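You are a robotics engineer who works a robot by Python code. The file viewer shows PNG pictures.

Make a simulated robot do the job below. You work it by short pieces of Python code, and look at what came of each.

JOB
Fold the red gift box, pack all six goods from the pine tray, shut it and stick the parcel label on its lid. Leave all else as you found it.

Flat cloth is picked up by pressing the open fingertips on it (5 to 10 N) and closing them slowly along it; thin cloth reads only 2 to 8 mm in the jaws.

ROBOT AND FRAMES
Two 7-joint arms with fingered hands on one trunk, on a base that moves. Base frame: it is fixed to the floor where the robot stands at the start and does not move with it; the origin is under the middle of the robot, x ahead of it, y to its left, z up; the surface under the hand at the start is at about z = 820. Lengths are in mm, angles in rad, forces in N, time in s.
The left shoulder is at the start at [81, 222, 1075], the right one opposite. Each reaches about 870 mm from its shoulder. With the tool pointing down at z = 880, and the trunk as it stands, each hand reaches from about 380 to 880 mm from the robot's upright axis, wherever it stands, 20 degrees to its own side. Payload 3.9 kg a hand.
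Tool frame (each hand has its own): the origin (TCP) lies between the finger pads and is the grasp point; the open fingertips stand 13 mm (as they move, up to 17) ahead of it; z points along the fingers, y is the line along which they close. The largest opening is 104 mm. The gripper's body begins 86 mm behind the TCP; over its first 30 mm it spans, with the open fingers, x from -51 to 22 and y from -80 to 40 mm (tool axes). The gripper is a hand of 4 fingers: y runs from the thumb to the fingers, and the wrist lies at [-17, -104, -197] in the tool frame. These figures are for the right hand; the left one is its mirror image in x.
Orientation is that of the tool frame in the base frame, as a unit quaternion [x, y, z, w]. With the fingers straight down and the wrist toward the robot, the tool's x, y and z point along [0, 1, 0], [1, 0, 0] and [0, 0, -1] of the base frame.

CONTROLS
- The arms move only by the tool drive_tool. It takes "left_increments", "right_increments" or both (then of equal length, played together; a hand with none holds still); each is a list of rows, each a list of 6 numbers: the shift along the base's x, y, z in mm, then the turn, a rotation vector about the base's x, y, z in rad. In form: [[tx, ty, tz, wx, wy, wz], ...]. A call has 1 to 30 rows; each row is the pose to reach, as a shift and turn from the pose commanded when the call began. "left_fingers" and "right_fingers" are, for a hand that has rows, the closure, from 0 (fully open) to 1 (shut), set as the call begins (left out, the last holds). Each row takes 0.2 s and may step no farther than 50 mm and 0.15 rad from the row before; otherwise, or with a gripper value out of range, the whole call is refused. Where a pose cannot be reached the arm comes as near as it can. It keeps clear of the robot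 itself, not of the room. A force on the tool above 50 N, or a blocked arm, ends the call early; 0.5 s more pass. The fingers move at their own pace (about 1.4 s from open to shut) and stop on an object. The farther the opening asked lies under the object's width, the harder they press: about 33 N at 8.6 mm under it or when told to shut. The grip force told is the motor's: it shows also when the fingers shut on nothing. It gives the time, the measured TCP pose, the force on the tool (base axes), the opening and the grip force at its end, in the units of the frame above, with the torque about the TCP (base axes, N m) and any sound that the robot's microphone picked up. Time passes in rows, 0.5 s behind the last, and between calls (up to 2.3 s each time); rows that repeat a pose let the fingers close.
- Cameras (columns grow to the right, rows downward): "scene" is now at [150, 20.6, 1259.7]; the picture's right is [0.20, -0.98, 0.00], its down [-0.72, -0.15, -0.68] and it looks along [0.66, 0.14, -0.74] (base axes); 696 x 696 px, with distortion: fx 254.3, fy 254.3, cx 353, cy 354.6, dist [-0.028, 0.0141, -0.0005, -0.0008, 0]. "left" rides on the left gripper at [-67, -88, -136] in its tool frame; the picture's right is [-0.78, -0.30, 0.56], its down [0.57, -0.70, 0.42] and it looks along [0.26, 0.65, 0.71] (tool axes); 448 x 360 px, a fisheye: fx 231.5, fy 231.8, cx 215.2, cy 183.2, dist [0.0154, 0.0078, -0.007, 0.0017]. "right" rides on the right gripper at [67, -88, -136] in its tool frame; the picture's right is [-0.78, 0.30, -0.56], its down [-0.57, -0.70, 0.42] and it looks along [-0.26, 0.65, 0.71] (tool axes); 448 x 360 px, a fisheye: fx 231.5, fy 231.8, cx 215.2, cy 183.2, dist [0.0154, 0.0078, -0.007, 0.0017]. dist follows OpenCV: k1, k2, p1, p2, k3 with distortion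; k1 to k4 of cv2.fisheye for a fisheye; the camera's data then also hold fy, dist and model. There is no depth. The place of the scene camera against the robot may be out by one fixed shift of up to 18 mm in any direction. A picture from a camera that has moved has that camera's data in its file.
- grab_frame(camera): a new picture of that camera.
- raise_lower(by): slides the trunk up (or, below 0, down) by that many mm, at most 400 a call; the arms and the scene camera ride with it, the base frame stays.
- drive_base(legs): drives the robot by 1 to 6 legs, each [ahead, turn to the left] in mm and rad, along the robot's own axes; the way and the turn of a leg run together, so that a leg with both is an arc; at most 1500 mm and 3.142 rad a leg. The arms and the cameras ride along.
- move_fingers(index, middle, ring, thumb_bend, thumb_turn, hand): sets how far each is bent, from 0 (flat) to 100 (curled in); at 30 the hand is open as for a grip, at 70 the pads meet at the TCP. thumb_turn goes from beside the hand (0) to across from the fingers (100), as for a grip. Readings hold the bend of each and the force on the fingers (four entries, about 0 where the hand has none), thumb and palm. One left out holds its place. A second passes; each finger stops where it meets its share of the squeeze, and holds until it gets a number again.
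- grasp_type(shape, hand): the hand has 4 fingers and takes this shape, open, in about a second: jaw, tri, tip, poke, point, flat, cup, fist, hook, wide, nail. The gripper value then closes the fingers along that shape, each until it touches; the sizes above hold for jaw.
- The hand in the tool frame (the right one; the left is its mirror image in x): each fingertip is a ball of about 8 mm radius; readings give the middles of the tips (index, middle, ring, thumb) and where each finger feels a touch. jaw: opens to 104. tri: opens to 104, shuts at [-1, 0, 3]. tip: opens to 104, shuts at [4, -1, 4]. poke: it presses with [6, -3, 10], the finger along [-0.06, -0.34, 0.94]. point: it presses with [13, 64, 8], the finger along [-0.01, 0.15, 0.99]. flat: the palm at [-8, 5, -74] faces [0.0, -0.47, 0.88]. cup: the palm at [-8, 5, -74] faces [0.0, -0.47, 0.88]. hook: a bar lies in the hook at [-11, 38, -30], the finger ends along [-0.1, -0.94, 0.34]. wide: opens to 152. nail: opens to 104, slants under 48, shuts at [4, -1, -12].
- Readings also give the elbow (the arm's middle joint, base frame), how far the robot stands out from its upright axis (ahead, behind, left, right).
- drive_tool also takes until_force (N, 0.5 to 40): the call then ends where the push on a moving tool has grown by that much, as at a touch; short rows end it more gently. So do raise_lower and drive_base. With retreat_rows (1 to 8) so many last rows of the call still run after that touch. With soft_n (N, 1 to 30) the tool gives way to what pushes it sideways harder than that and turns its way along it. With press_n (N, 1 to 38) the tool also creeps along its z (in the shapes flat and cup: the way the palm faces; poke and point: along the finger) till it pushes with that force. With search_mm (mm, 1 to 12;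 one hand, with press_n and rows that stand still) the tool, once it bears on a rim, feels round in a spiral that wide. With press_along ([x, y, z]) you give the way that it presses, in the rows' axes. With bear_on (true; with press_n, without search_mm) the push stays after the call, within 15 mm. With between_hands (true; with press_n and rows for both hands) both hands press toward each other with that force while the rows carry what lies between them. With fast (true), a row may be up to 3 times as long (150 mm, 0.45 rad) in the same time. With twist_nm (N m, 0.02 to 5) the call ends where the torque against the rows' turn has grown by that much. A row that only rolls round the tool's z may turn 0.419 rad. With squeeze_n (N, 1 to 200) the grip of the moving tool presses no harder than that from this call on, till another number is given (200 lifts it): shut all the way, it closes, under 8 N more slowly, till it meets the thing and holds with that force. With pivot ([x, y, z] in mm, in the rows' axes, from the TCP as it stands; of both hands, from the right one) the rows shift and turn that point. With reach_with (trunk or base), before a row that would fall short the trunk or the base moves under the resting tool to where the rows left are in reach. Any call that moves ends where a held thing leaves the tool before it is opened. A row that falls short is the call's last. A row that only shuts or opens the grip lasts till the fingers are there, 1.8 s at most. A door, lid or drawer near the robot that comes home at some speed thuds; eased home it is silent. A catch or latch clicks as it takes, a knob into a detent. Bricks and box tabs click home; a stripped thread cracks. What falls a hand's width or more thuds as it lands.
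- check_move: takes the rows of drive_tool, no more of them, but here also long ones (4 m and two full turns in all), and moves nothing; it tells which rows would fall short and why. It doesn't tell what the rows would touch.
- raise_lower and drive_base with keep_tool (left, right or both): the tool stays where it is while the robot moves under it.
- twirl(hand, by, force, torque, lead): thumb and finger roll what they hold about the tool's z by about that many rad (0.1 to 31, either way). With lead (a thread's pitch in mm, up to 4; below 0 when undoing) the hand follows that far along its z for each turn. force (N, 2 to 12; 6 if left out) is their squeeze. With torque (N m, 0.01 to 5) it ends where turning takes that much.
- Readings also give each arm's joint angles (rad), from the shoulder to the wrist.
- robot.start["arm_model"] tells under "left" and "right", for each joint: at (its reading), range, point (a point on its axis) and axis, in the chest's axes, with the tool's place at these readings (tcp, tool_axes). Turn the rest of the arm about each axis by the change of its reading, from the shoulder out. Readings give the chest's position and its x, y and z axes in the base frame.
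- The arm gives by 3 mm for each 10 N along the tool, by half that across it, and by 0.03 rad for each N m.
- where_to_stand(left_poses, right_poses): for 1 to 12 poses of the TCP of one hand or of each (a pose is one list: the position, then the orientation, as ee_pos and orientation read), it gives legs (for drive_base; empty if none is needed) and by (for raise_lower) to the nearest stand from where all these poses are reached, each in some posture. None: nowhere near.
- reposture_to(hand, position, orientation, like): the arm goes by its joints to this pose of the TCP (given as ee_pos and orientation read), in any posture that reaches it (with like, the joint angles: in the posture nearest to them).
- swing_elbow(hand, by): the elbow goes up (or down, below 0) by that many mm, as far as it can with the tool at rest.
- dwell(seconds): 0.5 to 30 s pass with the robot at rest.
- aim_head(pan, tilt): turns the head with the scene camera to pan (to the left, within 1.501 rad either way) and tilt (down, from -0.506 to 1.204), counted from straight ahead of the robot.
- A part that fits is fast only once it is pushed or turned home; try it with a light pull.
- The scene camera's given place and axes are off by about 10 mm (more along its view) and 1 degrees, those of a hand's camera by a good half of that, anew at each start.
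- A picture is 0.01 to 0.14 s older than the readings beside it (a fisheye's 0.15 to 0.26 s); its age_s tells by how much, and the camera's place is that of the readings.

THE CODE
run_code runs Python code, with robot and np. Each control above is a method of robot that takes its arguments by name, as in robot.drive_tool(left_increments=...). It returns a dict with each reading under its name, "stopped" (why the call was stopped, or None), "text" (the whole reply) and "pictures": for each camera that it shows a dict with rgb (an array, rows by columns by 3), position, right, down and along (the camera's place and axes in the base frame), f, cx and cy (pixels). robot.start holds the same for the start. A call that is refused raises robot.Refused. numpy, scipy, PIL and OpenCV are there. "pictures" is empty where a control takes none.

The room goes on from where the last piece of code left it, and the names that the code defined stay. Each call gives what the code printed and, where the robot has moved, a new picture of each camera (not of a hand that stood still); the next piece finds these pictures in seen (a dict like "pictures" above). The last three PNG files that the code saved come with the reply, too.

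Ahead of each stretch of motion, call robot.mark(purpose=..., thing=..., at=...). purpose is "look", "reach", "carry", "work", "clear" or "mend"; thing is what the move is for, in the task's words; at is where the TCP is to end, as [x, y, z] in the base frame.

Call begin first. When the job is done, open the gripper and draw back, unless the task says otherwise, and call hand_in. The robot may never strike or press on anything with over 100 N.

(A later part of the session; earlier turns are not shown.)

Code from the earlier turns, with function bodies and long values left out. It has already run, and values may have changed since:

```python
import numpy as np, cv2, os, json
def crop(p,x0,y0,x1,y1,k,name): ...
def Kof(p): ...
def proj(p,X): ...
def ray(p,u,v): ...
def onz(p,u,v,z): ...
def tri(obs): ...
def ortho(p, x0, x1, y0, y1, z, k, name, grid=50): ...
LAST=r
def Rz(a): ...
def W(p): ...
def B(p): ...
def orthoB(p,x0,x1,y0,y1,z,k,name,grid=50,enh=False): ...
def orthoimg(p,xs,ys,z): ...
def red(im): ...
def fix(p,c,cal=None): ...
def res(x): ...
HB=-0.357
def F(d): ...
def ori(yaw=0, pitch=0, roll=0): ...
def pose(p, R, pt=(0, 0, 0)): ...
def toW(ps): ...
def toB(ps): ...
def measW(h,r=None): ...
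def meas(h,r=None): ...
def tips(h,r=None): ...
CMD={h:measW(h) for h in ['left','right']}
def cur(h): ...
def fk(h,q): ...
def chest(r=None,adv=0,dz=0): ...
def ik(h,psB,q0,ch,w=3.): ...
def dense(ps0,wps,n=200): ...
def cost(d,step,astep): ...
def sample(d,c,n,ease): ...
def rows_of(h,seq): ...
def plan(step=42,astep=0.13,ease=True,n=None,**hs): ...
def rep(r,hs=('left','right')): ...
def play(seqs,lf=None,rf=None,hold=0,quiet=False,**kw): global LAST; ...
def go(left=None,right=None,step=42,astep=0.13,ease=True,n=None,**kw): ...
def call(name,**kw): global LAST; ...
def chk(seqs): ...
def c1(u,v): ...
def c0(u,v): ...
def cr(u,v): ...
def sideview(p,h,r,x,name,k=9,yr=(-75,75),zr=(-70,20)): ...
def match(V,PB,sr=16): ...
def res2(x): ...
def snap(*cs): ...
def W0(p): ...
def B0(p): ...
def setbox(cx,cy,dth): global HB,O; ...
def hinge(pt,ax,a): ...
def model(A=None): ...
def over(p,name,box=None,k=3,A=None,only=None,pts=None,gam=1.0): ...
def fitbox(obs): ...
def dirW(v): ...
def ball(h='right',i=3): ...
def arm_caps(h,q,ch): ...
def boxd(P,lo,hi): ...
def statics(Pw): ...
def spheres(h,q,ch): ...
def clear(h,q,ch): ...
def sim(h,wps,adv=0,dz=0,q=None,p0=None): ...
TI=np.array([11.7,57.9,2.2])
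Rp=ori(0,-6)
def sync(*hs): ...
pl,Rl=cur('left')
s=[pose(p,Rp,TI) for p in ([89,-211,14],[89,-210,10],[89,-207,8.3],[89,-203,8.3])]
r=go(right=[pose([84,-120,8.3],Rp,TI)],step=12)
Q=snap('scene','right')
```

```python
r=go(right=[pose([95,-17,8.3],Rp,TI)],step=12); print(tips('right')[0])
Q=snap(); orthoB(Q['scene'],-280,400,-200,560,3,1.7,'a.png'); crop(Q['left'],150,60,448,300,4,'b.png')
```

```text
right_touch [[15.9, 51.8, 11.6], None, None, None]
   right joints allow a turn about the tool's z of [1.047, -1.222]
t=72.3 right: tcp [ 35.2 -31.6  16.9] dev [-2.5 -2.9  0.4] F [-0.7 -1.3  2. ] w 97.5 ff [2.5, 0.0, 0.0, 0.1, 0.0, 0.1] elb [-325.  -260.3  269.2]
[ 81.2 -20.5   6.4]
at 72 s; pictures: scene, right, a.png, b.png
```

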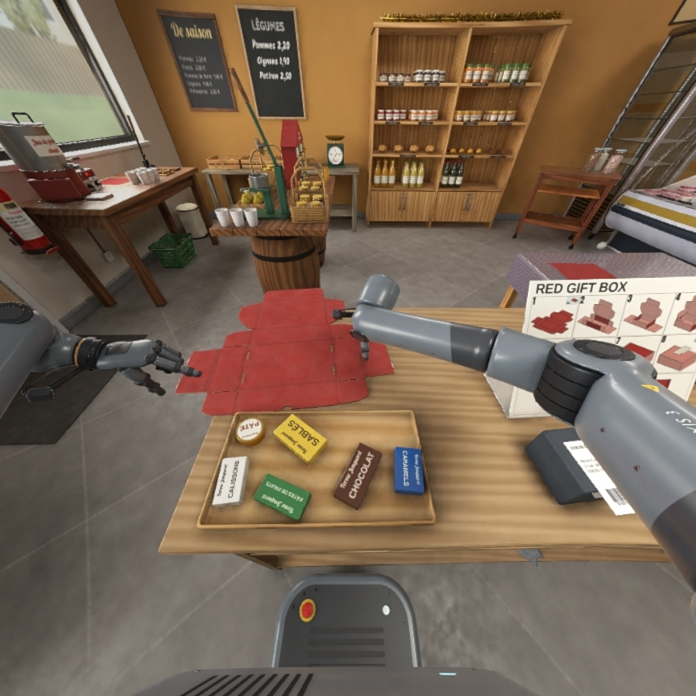

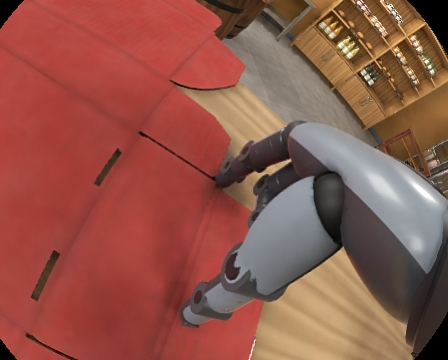

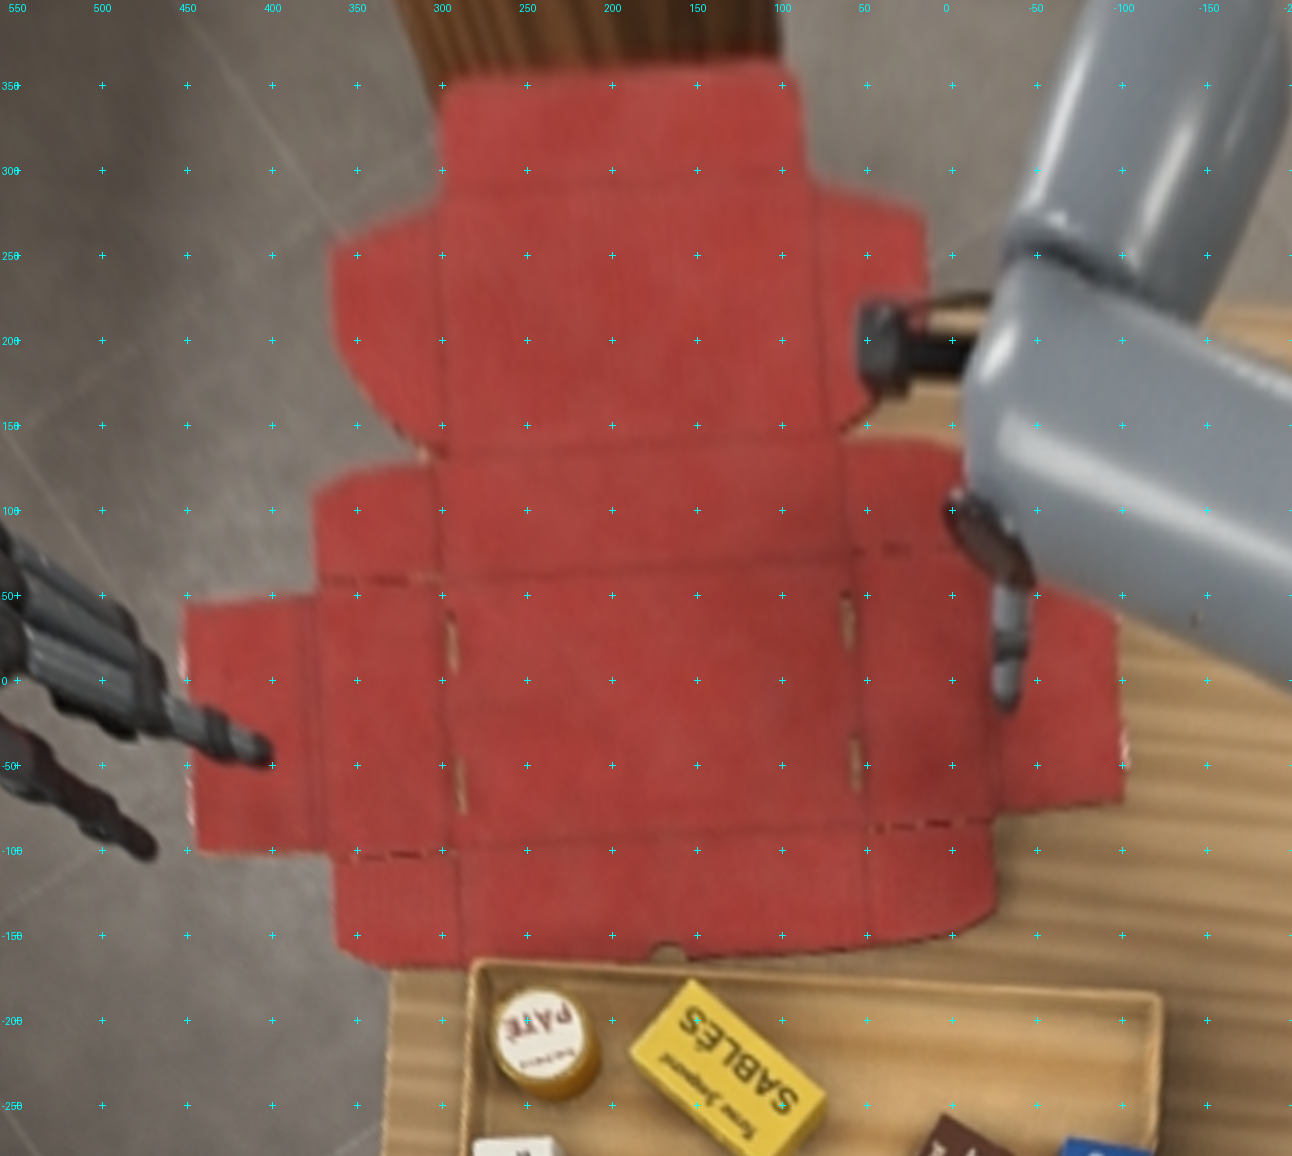

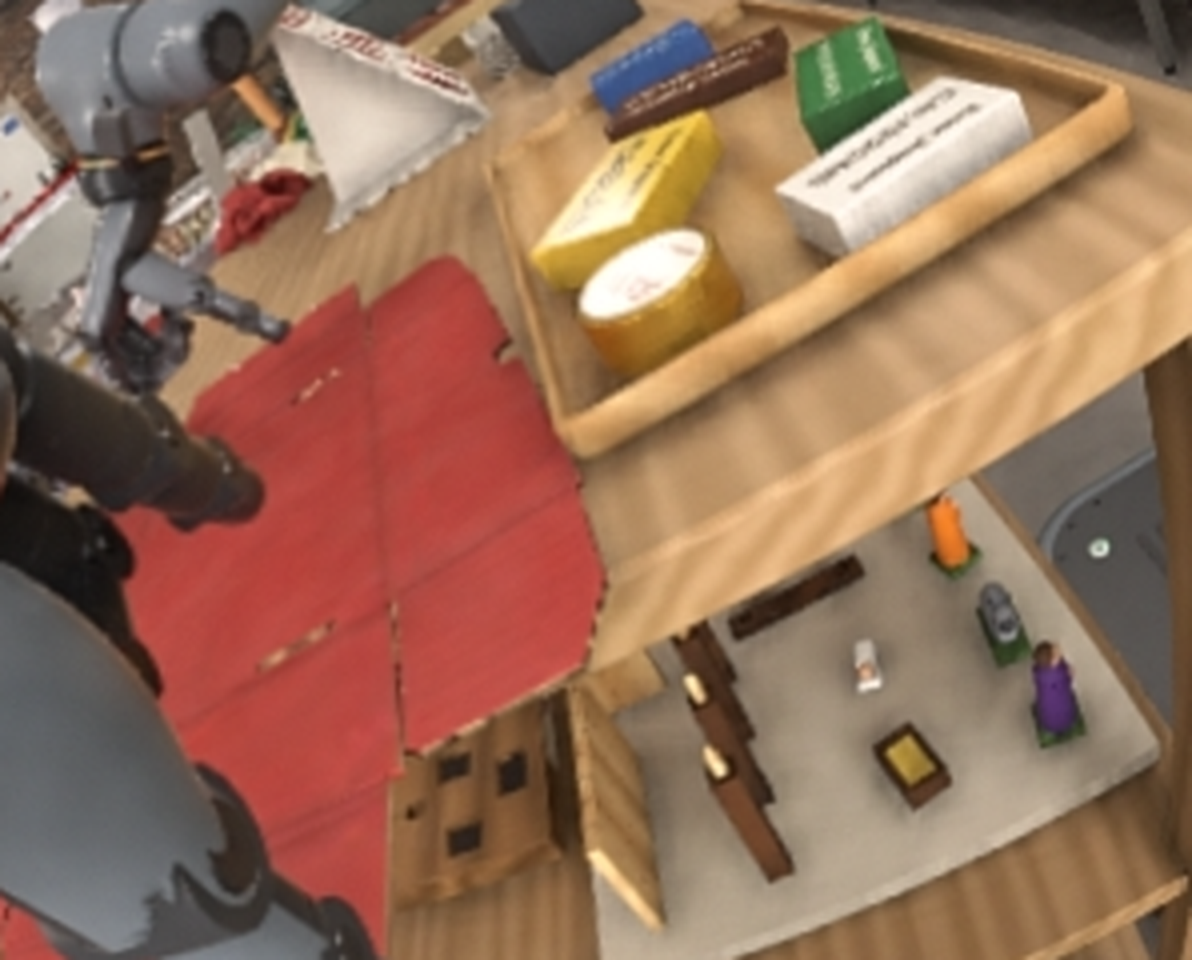

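```python
setbox(-12.5,175,3.3)
sync('right')
LT=np.array([0,-36,3.])
Rh=ori(55,0)
robot.mark(purpose="reach",thing="front ear of the red gift box",at=W(pose([-124,185,-19],ori(-88,35),LT)[0]).tolist())
p,R=cur('right')
wr=[(p+[0,-3,25],R),pose([0,-70,42],ori(40,0)),pose([-8,-30,22],Rh)]
wl=[pose([-124,232,5],ori(-88,35),LT),pose([-124,215,-19],ori(-88,35),LT)]
sim('right',wr); sim('left',wl)
r=go(left=wl,right=wr,lf=0.47)
r=play({'right':[pose([-8,-30,z],Rh) for z in (17,14,13,13,13,13)]},press_n=18,bear_on=True)
print(tips('right'),r['left_fingertips'],tips('left'))
Q=snap(); over(Q['left'],'a.png',(130,100,370,340),4,only=['efL','f','oL','iL','base'],pts=[tips('left')[3]]); over(Q['scene'],'b.png',(130,260,430,440),4)
```

```text
box now [ -6.4 195.3   0. ] 9.9
right [  35.7 -212.    41.9] err 0.0/0.0 q [1.2, 0.6, -1.27, 1.36, 0.88, -1.11, 1.06] elb0 [-264.1 -279.6  281.3] {}
right [  0. -70.  42.] err 0.0/0.0 q [1.23, 0.49, -1.31, 1.4, 1.07, -0.82, 0.43] elb0 [-257.7 -244.9  279.1] {}
right [ -8. -30.  22.] err 0.0/0.0 q [1.25, 0.36, -1.29, 1.24, 1.29, -0.79, 0.03] elb0 [-257.  -208.5  272.3] {}
left [-123.   204.2   28.1] err 0.0/0.0 q [0.15, 0.86, 0.14, 1.4, 2.08, -1.62, -1.45] elb0 [-517.7  456.4  164. ] {}
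left [-123.   187.2    4.1] err 0.0/0.0 q [0.15, 0.82, 0.1, 1.39, 2.05, -1.59, -1.48] elb0 [-515.8  447.9  154.5] {}
   left joints allow a turn about the tool's z of [1.745, -4.014]
   right joints allow a turn about the tool's z of [1.92, -0.524]
t=74.9 left: tcp [-122.3  186.5    3. ] dev [ 0.7 -0.7 -1.1] F [-0.1  0.3  0.2] w 53.5 ff [0.0, 0.1, 0.0, 0.0, 0.0, 0.1] elb [-458.6  334.7  152.2]
t=74.9 right: tcp [ -6.6 -28.5  23. ] dev [1.4 1.5 1. ] F [-0.2  0.3  0.4] w 101.7 ff [0.0, 0.0, 0.0, 0.0, 0.0, 0.0] elb [-316.4 -353.5  274.4]
   left_mean force [0.19, -0.31, -0.26]
   right_mean force [-2.16, -2.43, 18.3]
   right_still pressing with 18
   right_touch [[11.4, 56.8, 7.7], None, None, [0.2, -61.0, 6.8]]
   right joints allow a turn about the tool's z of [1.745, -0.524]
t=76.6 right: tcp [ -5.7 -28.2  11.5] dev [0. 0. 0.] F [-1.5 -2.5 17.9] w 104.1 ff [9.6, 0.1, 0.0, 0.0, 8.4, 0.0] elb [-318.2 -348.   266.9]
[[ 17.3  25.7   9.2]
 [  0.2 -38.2  57.2]
 [ 13.7 -51.7  65.6]
 [-41.2 -77.7   9.3]] [[-10.0, 34.0, 3.8], [10.8, -3.6, -45.6], [29.9, -7.2, -53.9], [0.1, -35.7, 2.4]] [[-134.1  155.2   19. ]
 [-115.4  215.    38.1]
 [ -96.6  223.3   43. ]
 [-125.7  213.5  -19.7]]
at 77 s; pictures: scene, right, left, a.png, b.png
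```

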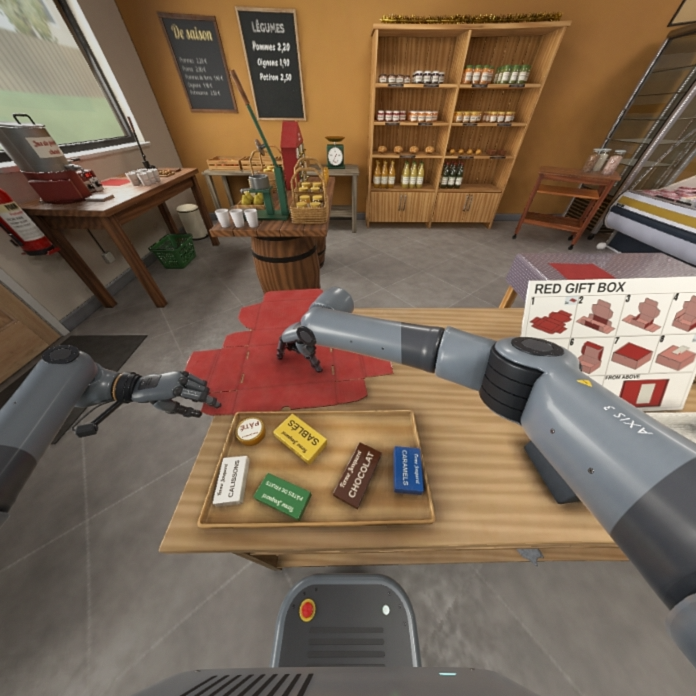

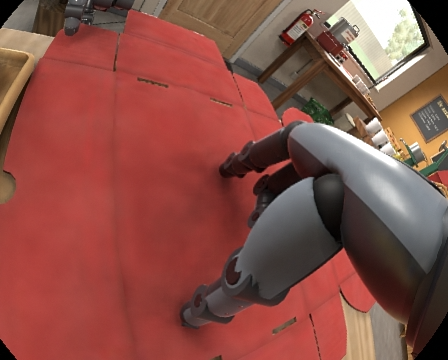

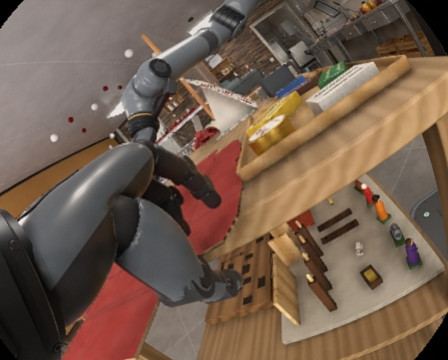

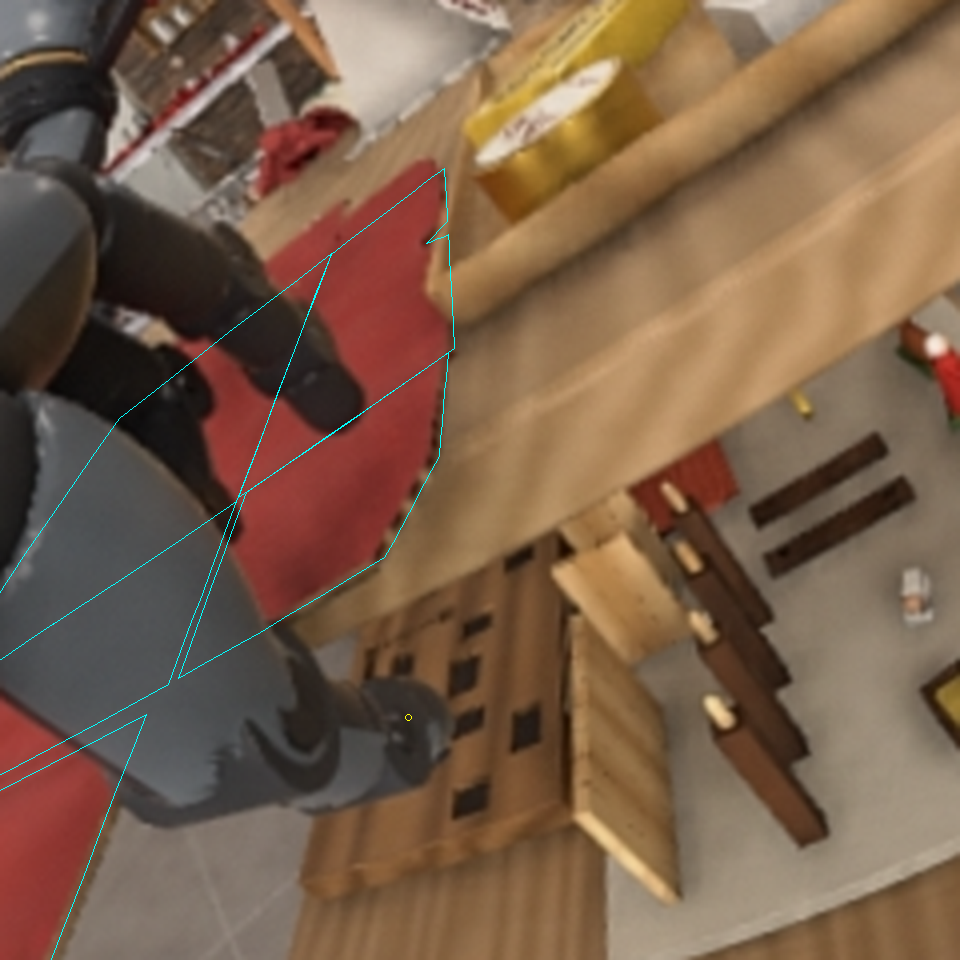

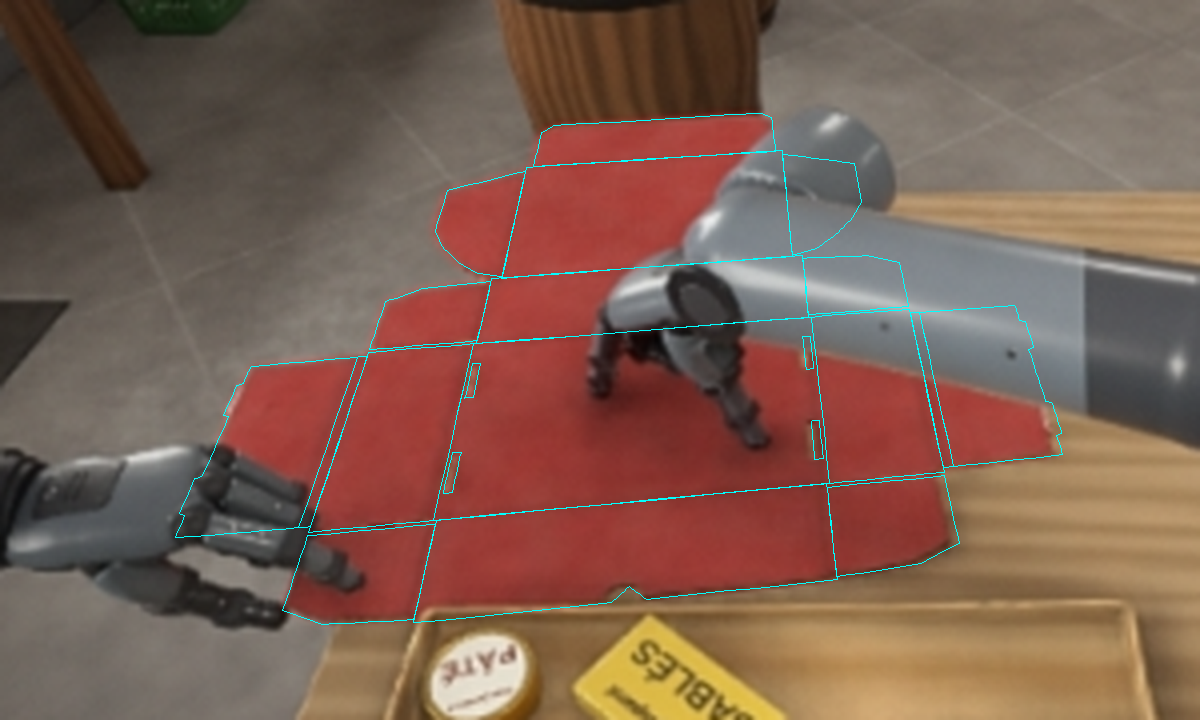

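```python
def earpose(phi,rho,X,yaw,pitch,g=1,pt=LT,off=11.5):
    f=np.radians(phi); return pose([X,g*(121+rho*np.cos(f)+off*np.sin(f)),3+rho*np.sin(f)-off*np.cos(f)],ori(yaw,pitch),pt)
def mf(h,r=None): r=r or LAST; return np.array(r[h+'_mean force'])@Rz(HB)
robot.mark(purpose="work",thing="front ear of the red gift box",at=W([-125,115,60]).tolist())
r=go(left=[pose([-124,186,-19],ori(-88,35),LT),earpose(15,63,-124,-88,35)],step=9,hold=2); print(mf('left'))
Qa=snap('right','left')
r=go(left=[earpose(a,62-(a-15)*0.08,-124.5,-88,35-(a-15)*0.25) for a in (25,35,45,55)],step=9,hold=2); print(mf('left'))
Q=snap(); over(Qa['right'],'a.png',(0,0,240,130),5,A=dict(efL=10),only=['efL','f','oL','iL','base']); over(Q['right'],'b.png',(0,0,240,130),5,A=dict(efL=55),only=['efL','f','oL','iL','base']); over(Q['scene'],'c.png',(130,330,300,440),6,A=dict(efL=55))
```

```text
left_mean force [-0.13, 0.39, -0.8]
   left_touch [None, None, None, [0.0, -34.4, -15.2]]
   right_mean force [-2.98, -4.05, 18.21]
   right_still pressing with 18
   right_touch [[15.3, 60.0, 8.5], None, None, [1.9, -65.4, 7.2]]
   left joints allow a turn about the tool's z of [1.92, -3.84]
t=79.9 left: tcp [-123.7  157.5   30.5] dev [-0.7  0.4 -0.8] F [ 0.5  0.4 -0.7] w 54.8 ff [0.0, 0.1, 0.0, 0.0, 0.7, 0.0] elb [-462.9  337.2  154.7]
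[-0.2  0.4 -0.8]
   left_mean force [0.64, 0.55, -0.52]
   left_touch [None, None, None, [-0.3, -29.3, 1.3]]
   right_mean force [1.14, -0.12, 17.85]
   right_still pressing with 18
   right_touch [[14.7, 59.3, 8.5], None, None, [3.5, -65.6, 8.1]]
   left joints allow a turn about the tool's z of [2.269, -3.665]
t=82.2 left: tcp [-124.5  133.3   60. ] dev [-1.1  0.5 -2.5] F [ 1.2  0.7 -0.3] w 56.4 ff [0.1, 0.1, 0.0, 0.0, 0.8, 0.0] elb [-461.1  346.9  169.7]
[ 0.5  0.7 -0.5]
at 83 s; pictures: scene, right, left, a.png, b.png, c.png
```

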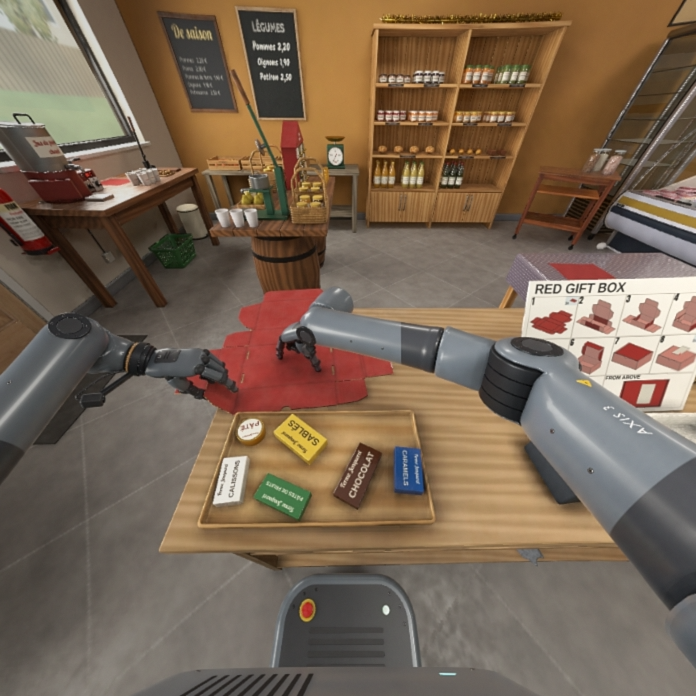

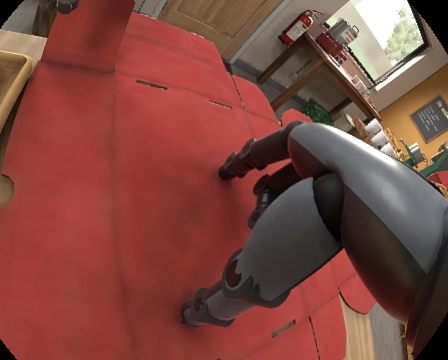

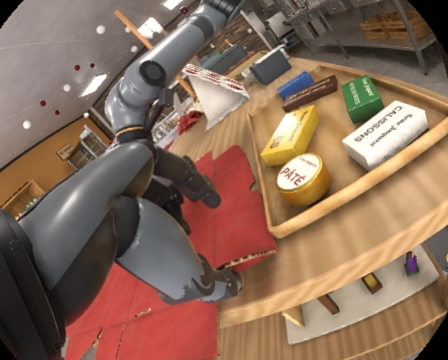

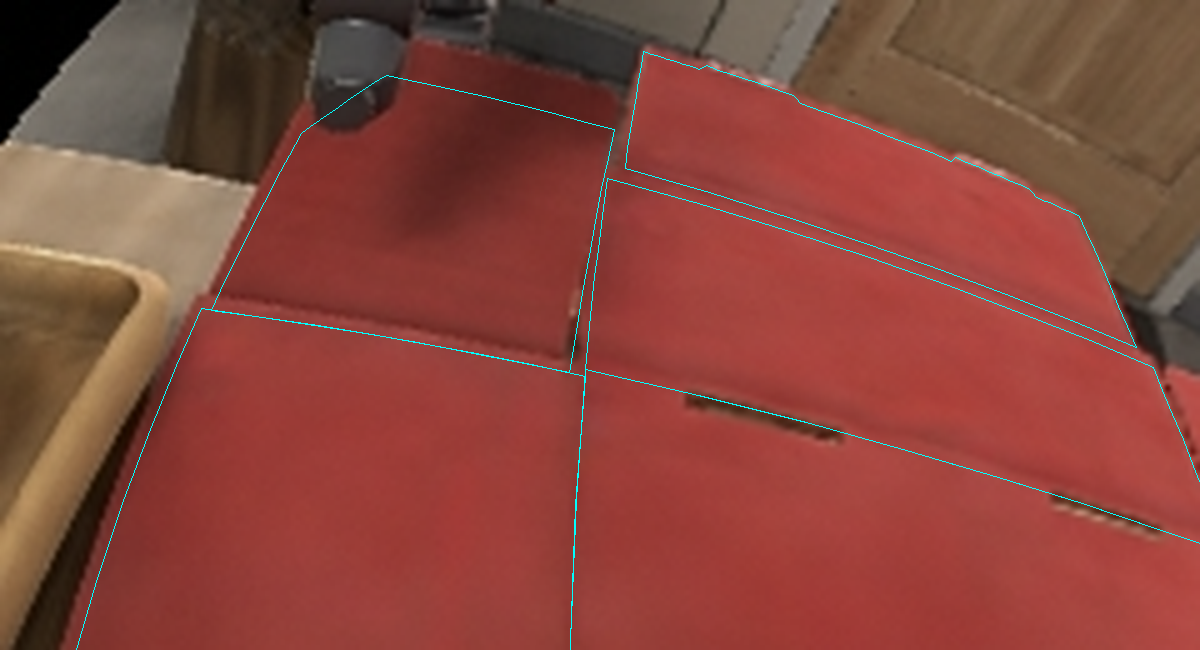

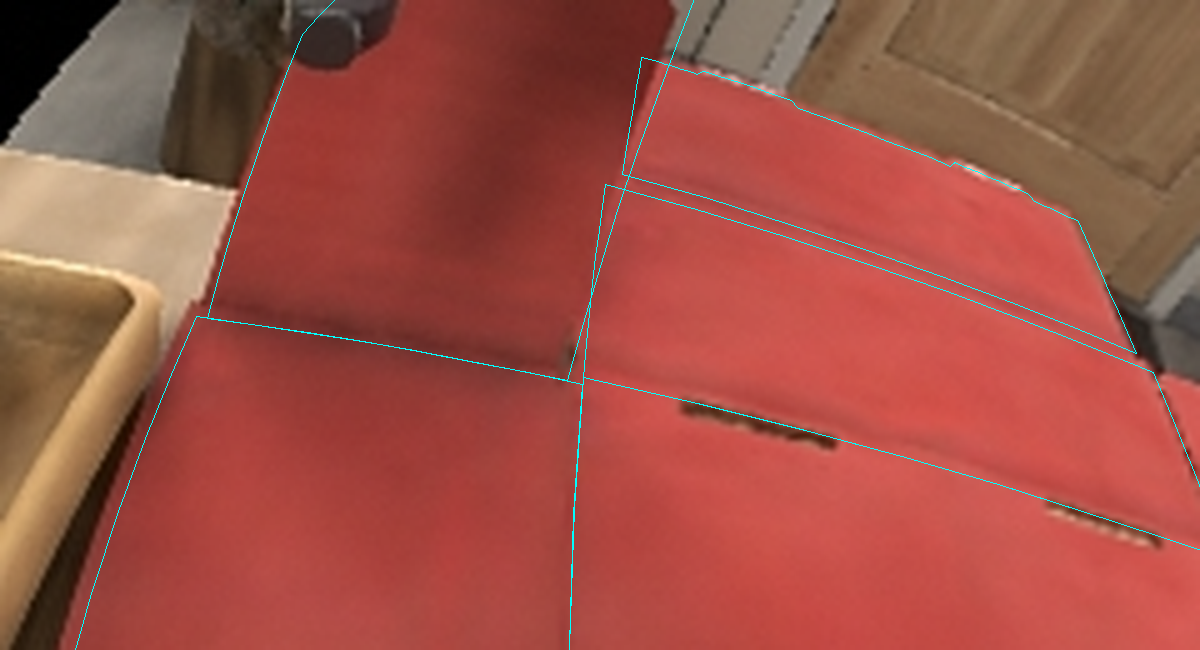

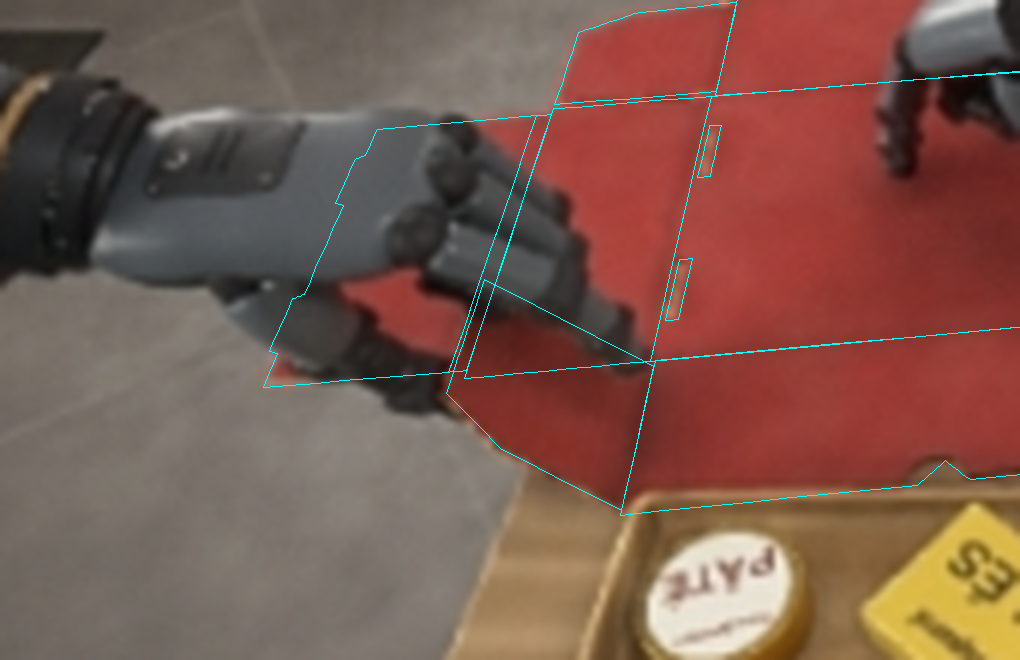

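```python
setbox(0,2.5,0)
PTL=np.array([-4,-1,4.])
r=go(left=[earpose(63,57,-124,-89,14),pose([-127,119,56],ori(-90,0),PTL)],step=9,astep=0.1,quiet=True)
r=play({'left':[cur('left')]*4},lf=1.0,squeeze_n=15); print(r['left_fingertips'],tips('left')[[0,3]],r['left_gripper_force'])
Q=snap(); over(Q['left'],'a.png',(130,100,370,340),4,A=dict(efL=92),only=['efL','f','oL','iL','base']); over(Q['right'],'b.png',(0,0,240,130),5,A=dict(efL=92),only=['efL','f','oL','iL','base'])
```

```text
box now [ -6.8 197.8   0. ] 9.9
   left_mean force [-0.04, 0.88, 0.7]
   left_touch [[-5.1, -13.4, 0.4], None, None, [-0.1, -16.8, 1.8]]
   right_mean force [1.73, -0.44, 18.11]
   right_still pressing with 18
   right_touch [[14.4, 59.1, 8.6], None, None, [2.7, -64.2, 7.9]]
   left joints allow a turn about the tool's z of [2.618, -2.443]
t=90.8 left: tcp [-124.8  117.5   58.4] dev [-1.8 -0.5 -1.6] F [-0.8  1.5  2.1] w 2.3 ff [12.2, 0.1, 0.0, 0.1, 12.9, 0.1] elb [-431.1  359.8  207. ]
[[-5.9, -8.7, -1.0], [10.5, -2.7, -57.2], [30.3, -6.1, -62.8], [0.2, -22.6, 2.3]] [[-130.7  126.2   59.3]
 [-124.7  140.1   56. ]] 14.9
at 92 s; pictures: scene, left, a.png, b.png
```

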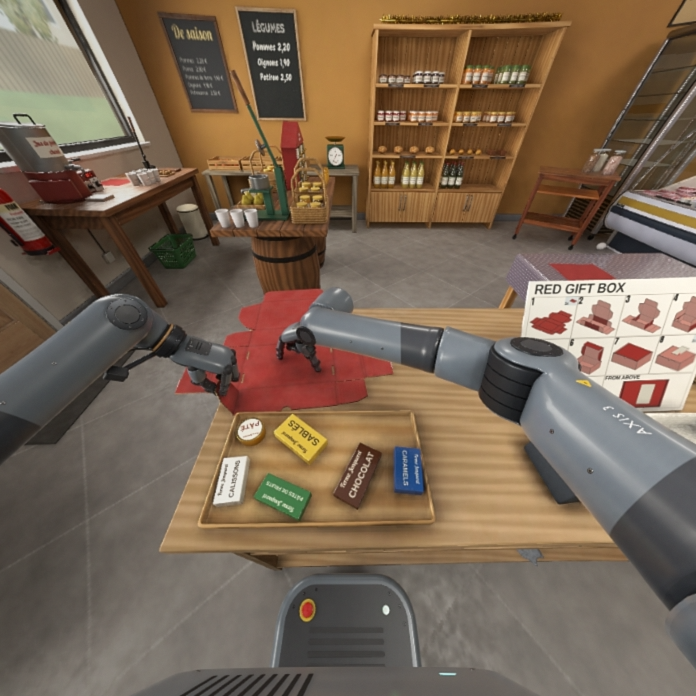

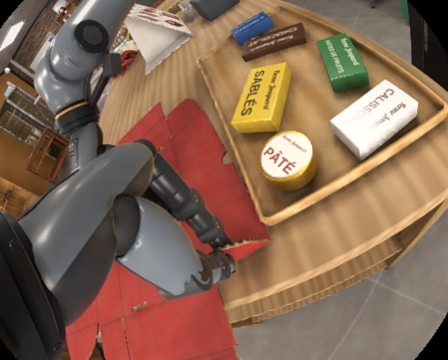

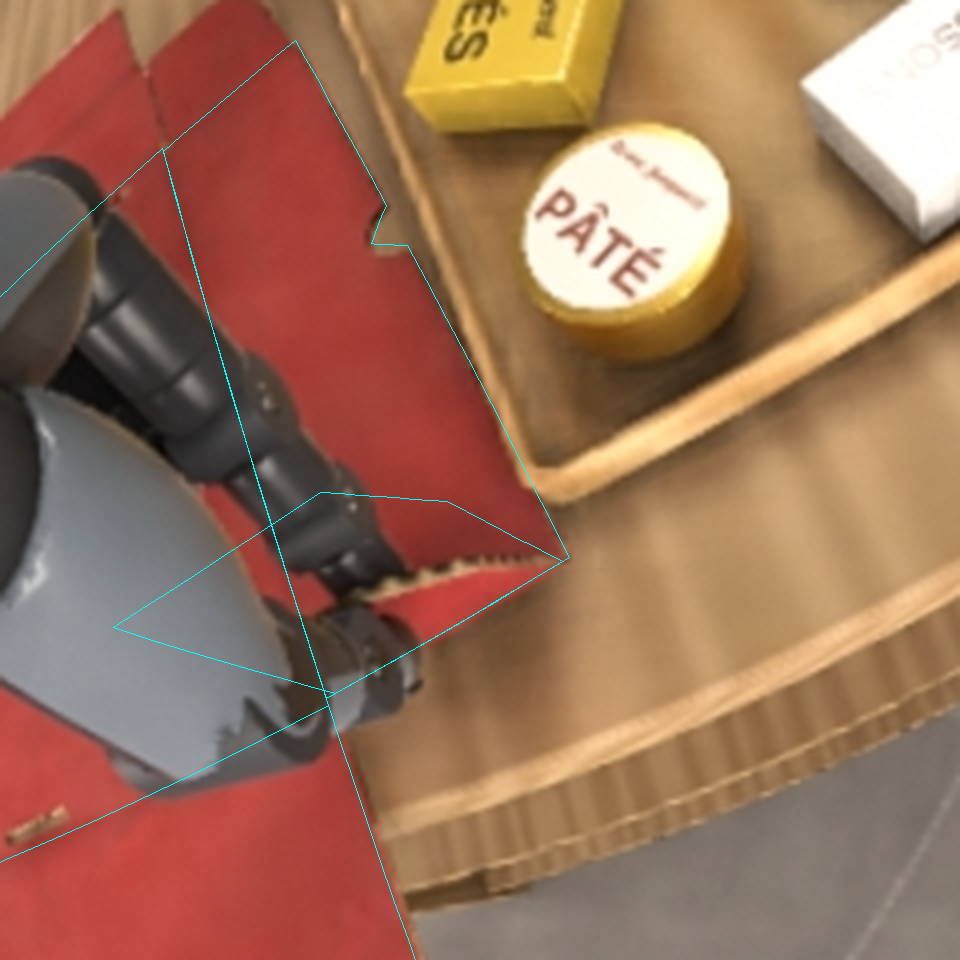

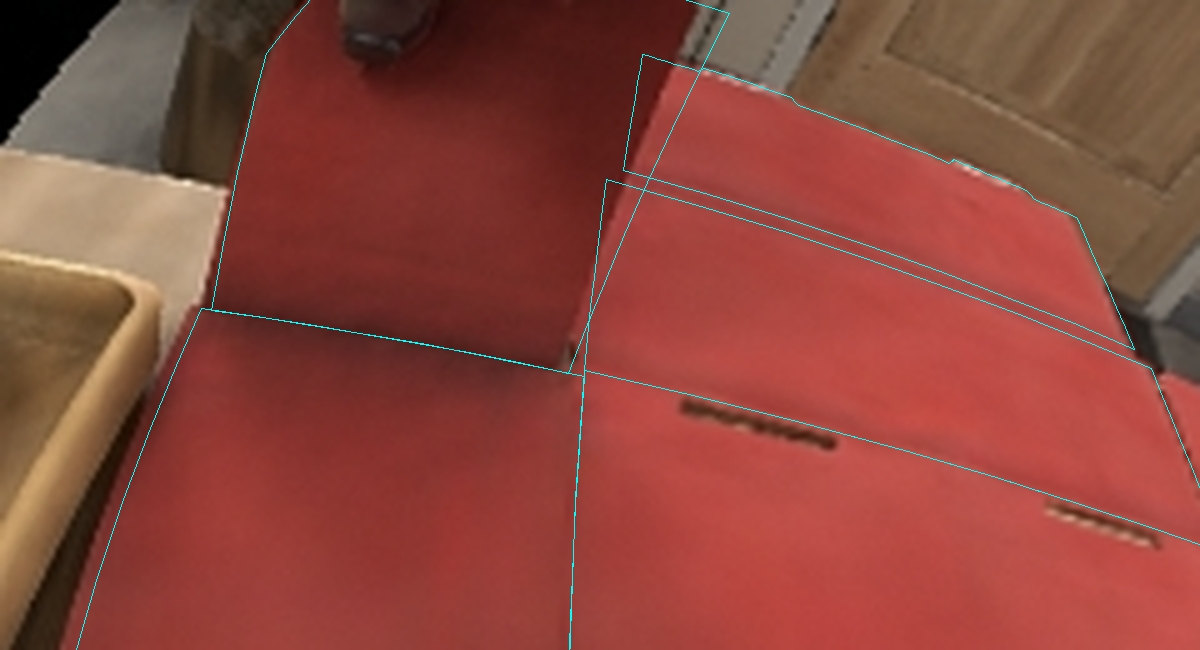

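```python
PT=(np.array(LAST['left_fingertips'][0])+LAST['left_fingertips'][3])/2
p,R=cur('left'); pp=p+R@PT; print(pp)
def swing(v,a,hx,sgn):
    t=np.radians(a)*sgn; return np.array([hx+v[0]*np.cos(t)+v[1]*np.sin(t),0,2-v[0]*np.sin(t)+v[1]*np.cos(t)])
v=np.array([pp[0]+80,57.0])
robot.mark(purpose="work",thing="front wall of the red gift box",at=W(swing(v,90,-80,1)+[0,105,0]).tolist())
wp=[pose(swing(v,0,-80,1)+[0,124,0],R,PT)]+[pose(swing(v,a,-80,1)+[0,119.5,0],R,PT) for a in (8,16,24,32,40,48)]
r=go(left=wp,step=8,hold=1); print(r['left_fingertips'],r['left_torque'])
Q=snap(); over(Q['left'],'a.png',(100,40,380,320),4,A=dict(efL=92,f=48),only=['efL','f','oL','iL','base']); over(Q['scene'],'b.png',(130,260,430,440),4,A=dict(efL=92,f=48))
```

```text
[-125.9  133.6   59.4]
   left_touch [[-6.1, -13.5, 0.4], None, None, [-1.9, -15.3, 2.7]]
   right_still pressing with 18
   right_touch [[15.5, 58.7, 10.5], None, None, [2.9, -63.9, 7.4]]
   left joints allow a turn about the tool's z of [2.443, -2.443]
t=94.5 left: tcp [-68.2 102.4  76.7] dev [-2.7 -1.5  1.8] F [-4.8  0.7  4.8] w 1.2 ff [12.9, 0.0, 0.0, 0.0, 13.3, 0.0] elb [-374.6  330.1  216.2]
[[-6.3, -8.7, 0.3], [10.9, -1.6, -58.0], [29.8, -4.0, -65.1], [-1.6, -21.6, 2.6]] [0.14, 0.06, 0.12]
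at 95 s; pictures: scene, left, a.png, b.png
```

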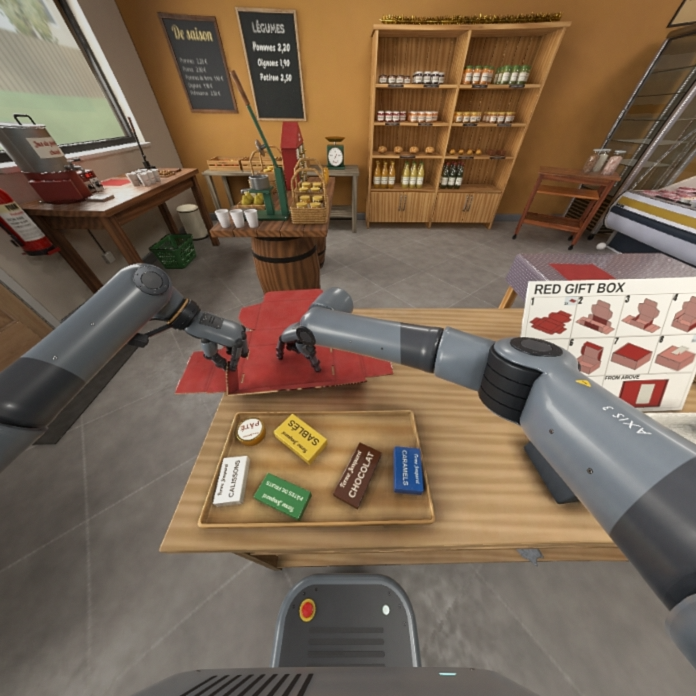

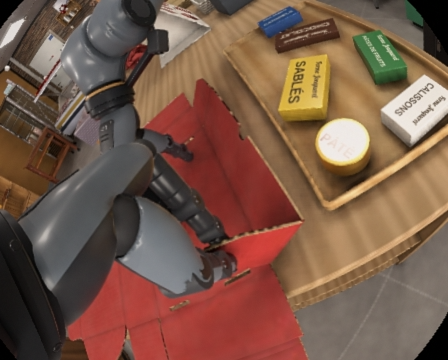

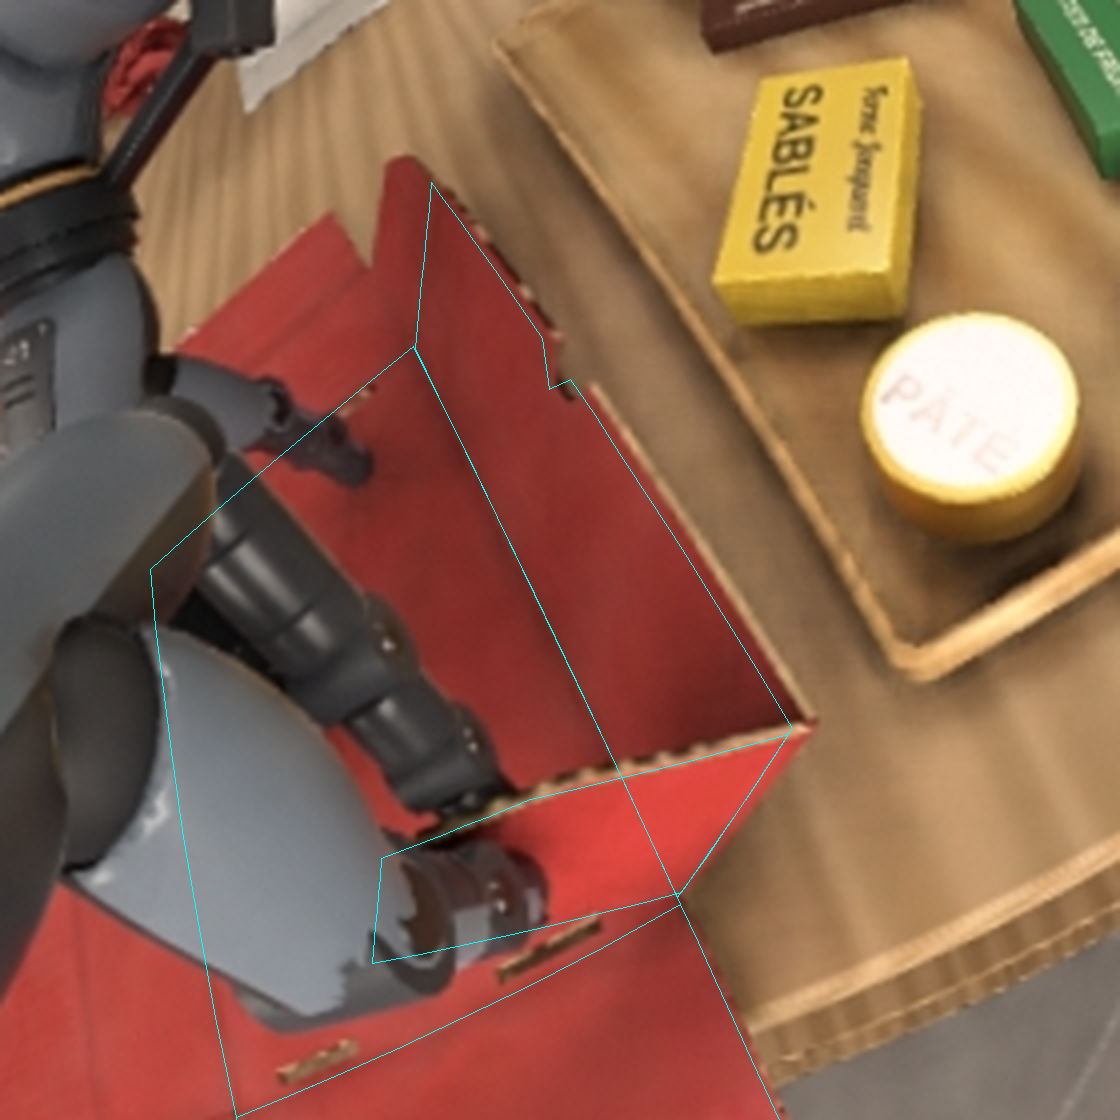

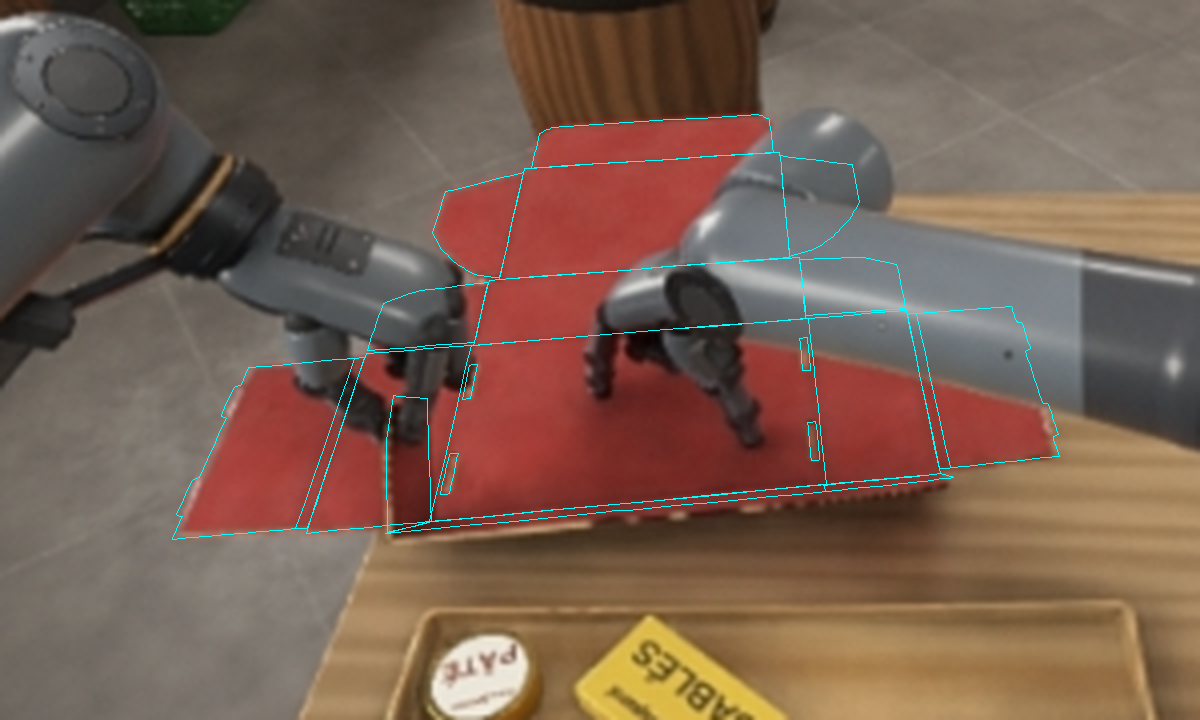

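```python
v2=v*(1+2/73)
wp=[pose(swing(v2,a,-80,1)+[0,118.5,0],R,PT) for a in (56,64,72,80,88,94,98)]
r=go(left=wp,step=8,hold=2); print(r['left_fingertips'],r['left_torque'],mf('left'))
Q=snap(); over(Q['left'],'a.png',(100,40,380,320),4,A=dict(efL=92,f=90),only=['efL','f','oL','iL','base']); over(Q['scene'],'b.png',(130,260,430,440),4,A=dict(efL=92,f=90)); over(Q['right'],'c.png',(0,0,300,360),3,A=dict(efL=92,f=90),only=['efL','f','oL','iL','base'])
```

```text
left_mean force [-6.77, -0.51, 5.59]
   left_touch [[-6.0, -14.4, -1.3], None, None, [0.6, -17.0, 3.4]]
   right_mean force [3.38, -0.64, 16.42]
   right_still pressing with 18
   right_touch [[14.3, 57.7, 10.2], None, None, [4.7, -64.7, 8.0]]
   left joints allow a turn about the tool's z of [2.094, -2.618]
t=100.0 left: tcp [-16.  101.7  45.1] dev [-3.4 -1.2  4. ] F [-5.5 -1.1  5.4] w 0.9 ff [14.6, 0.1, 0.0, 0.0, 13.0, 0.0] elb [-339.9  288.   214.2]
[[-5.8, -9.7, -0.9], [10.9, -1.6, -58.0], [29.8, -4.0, -65.1], [1.3, -22.5, 3.2]] [0.14, 0.06, 0.2] [-6.6 -1.7  5.6]
at 101 s; pictures: scene, left, a.png, b.png, c.png
```

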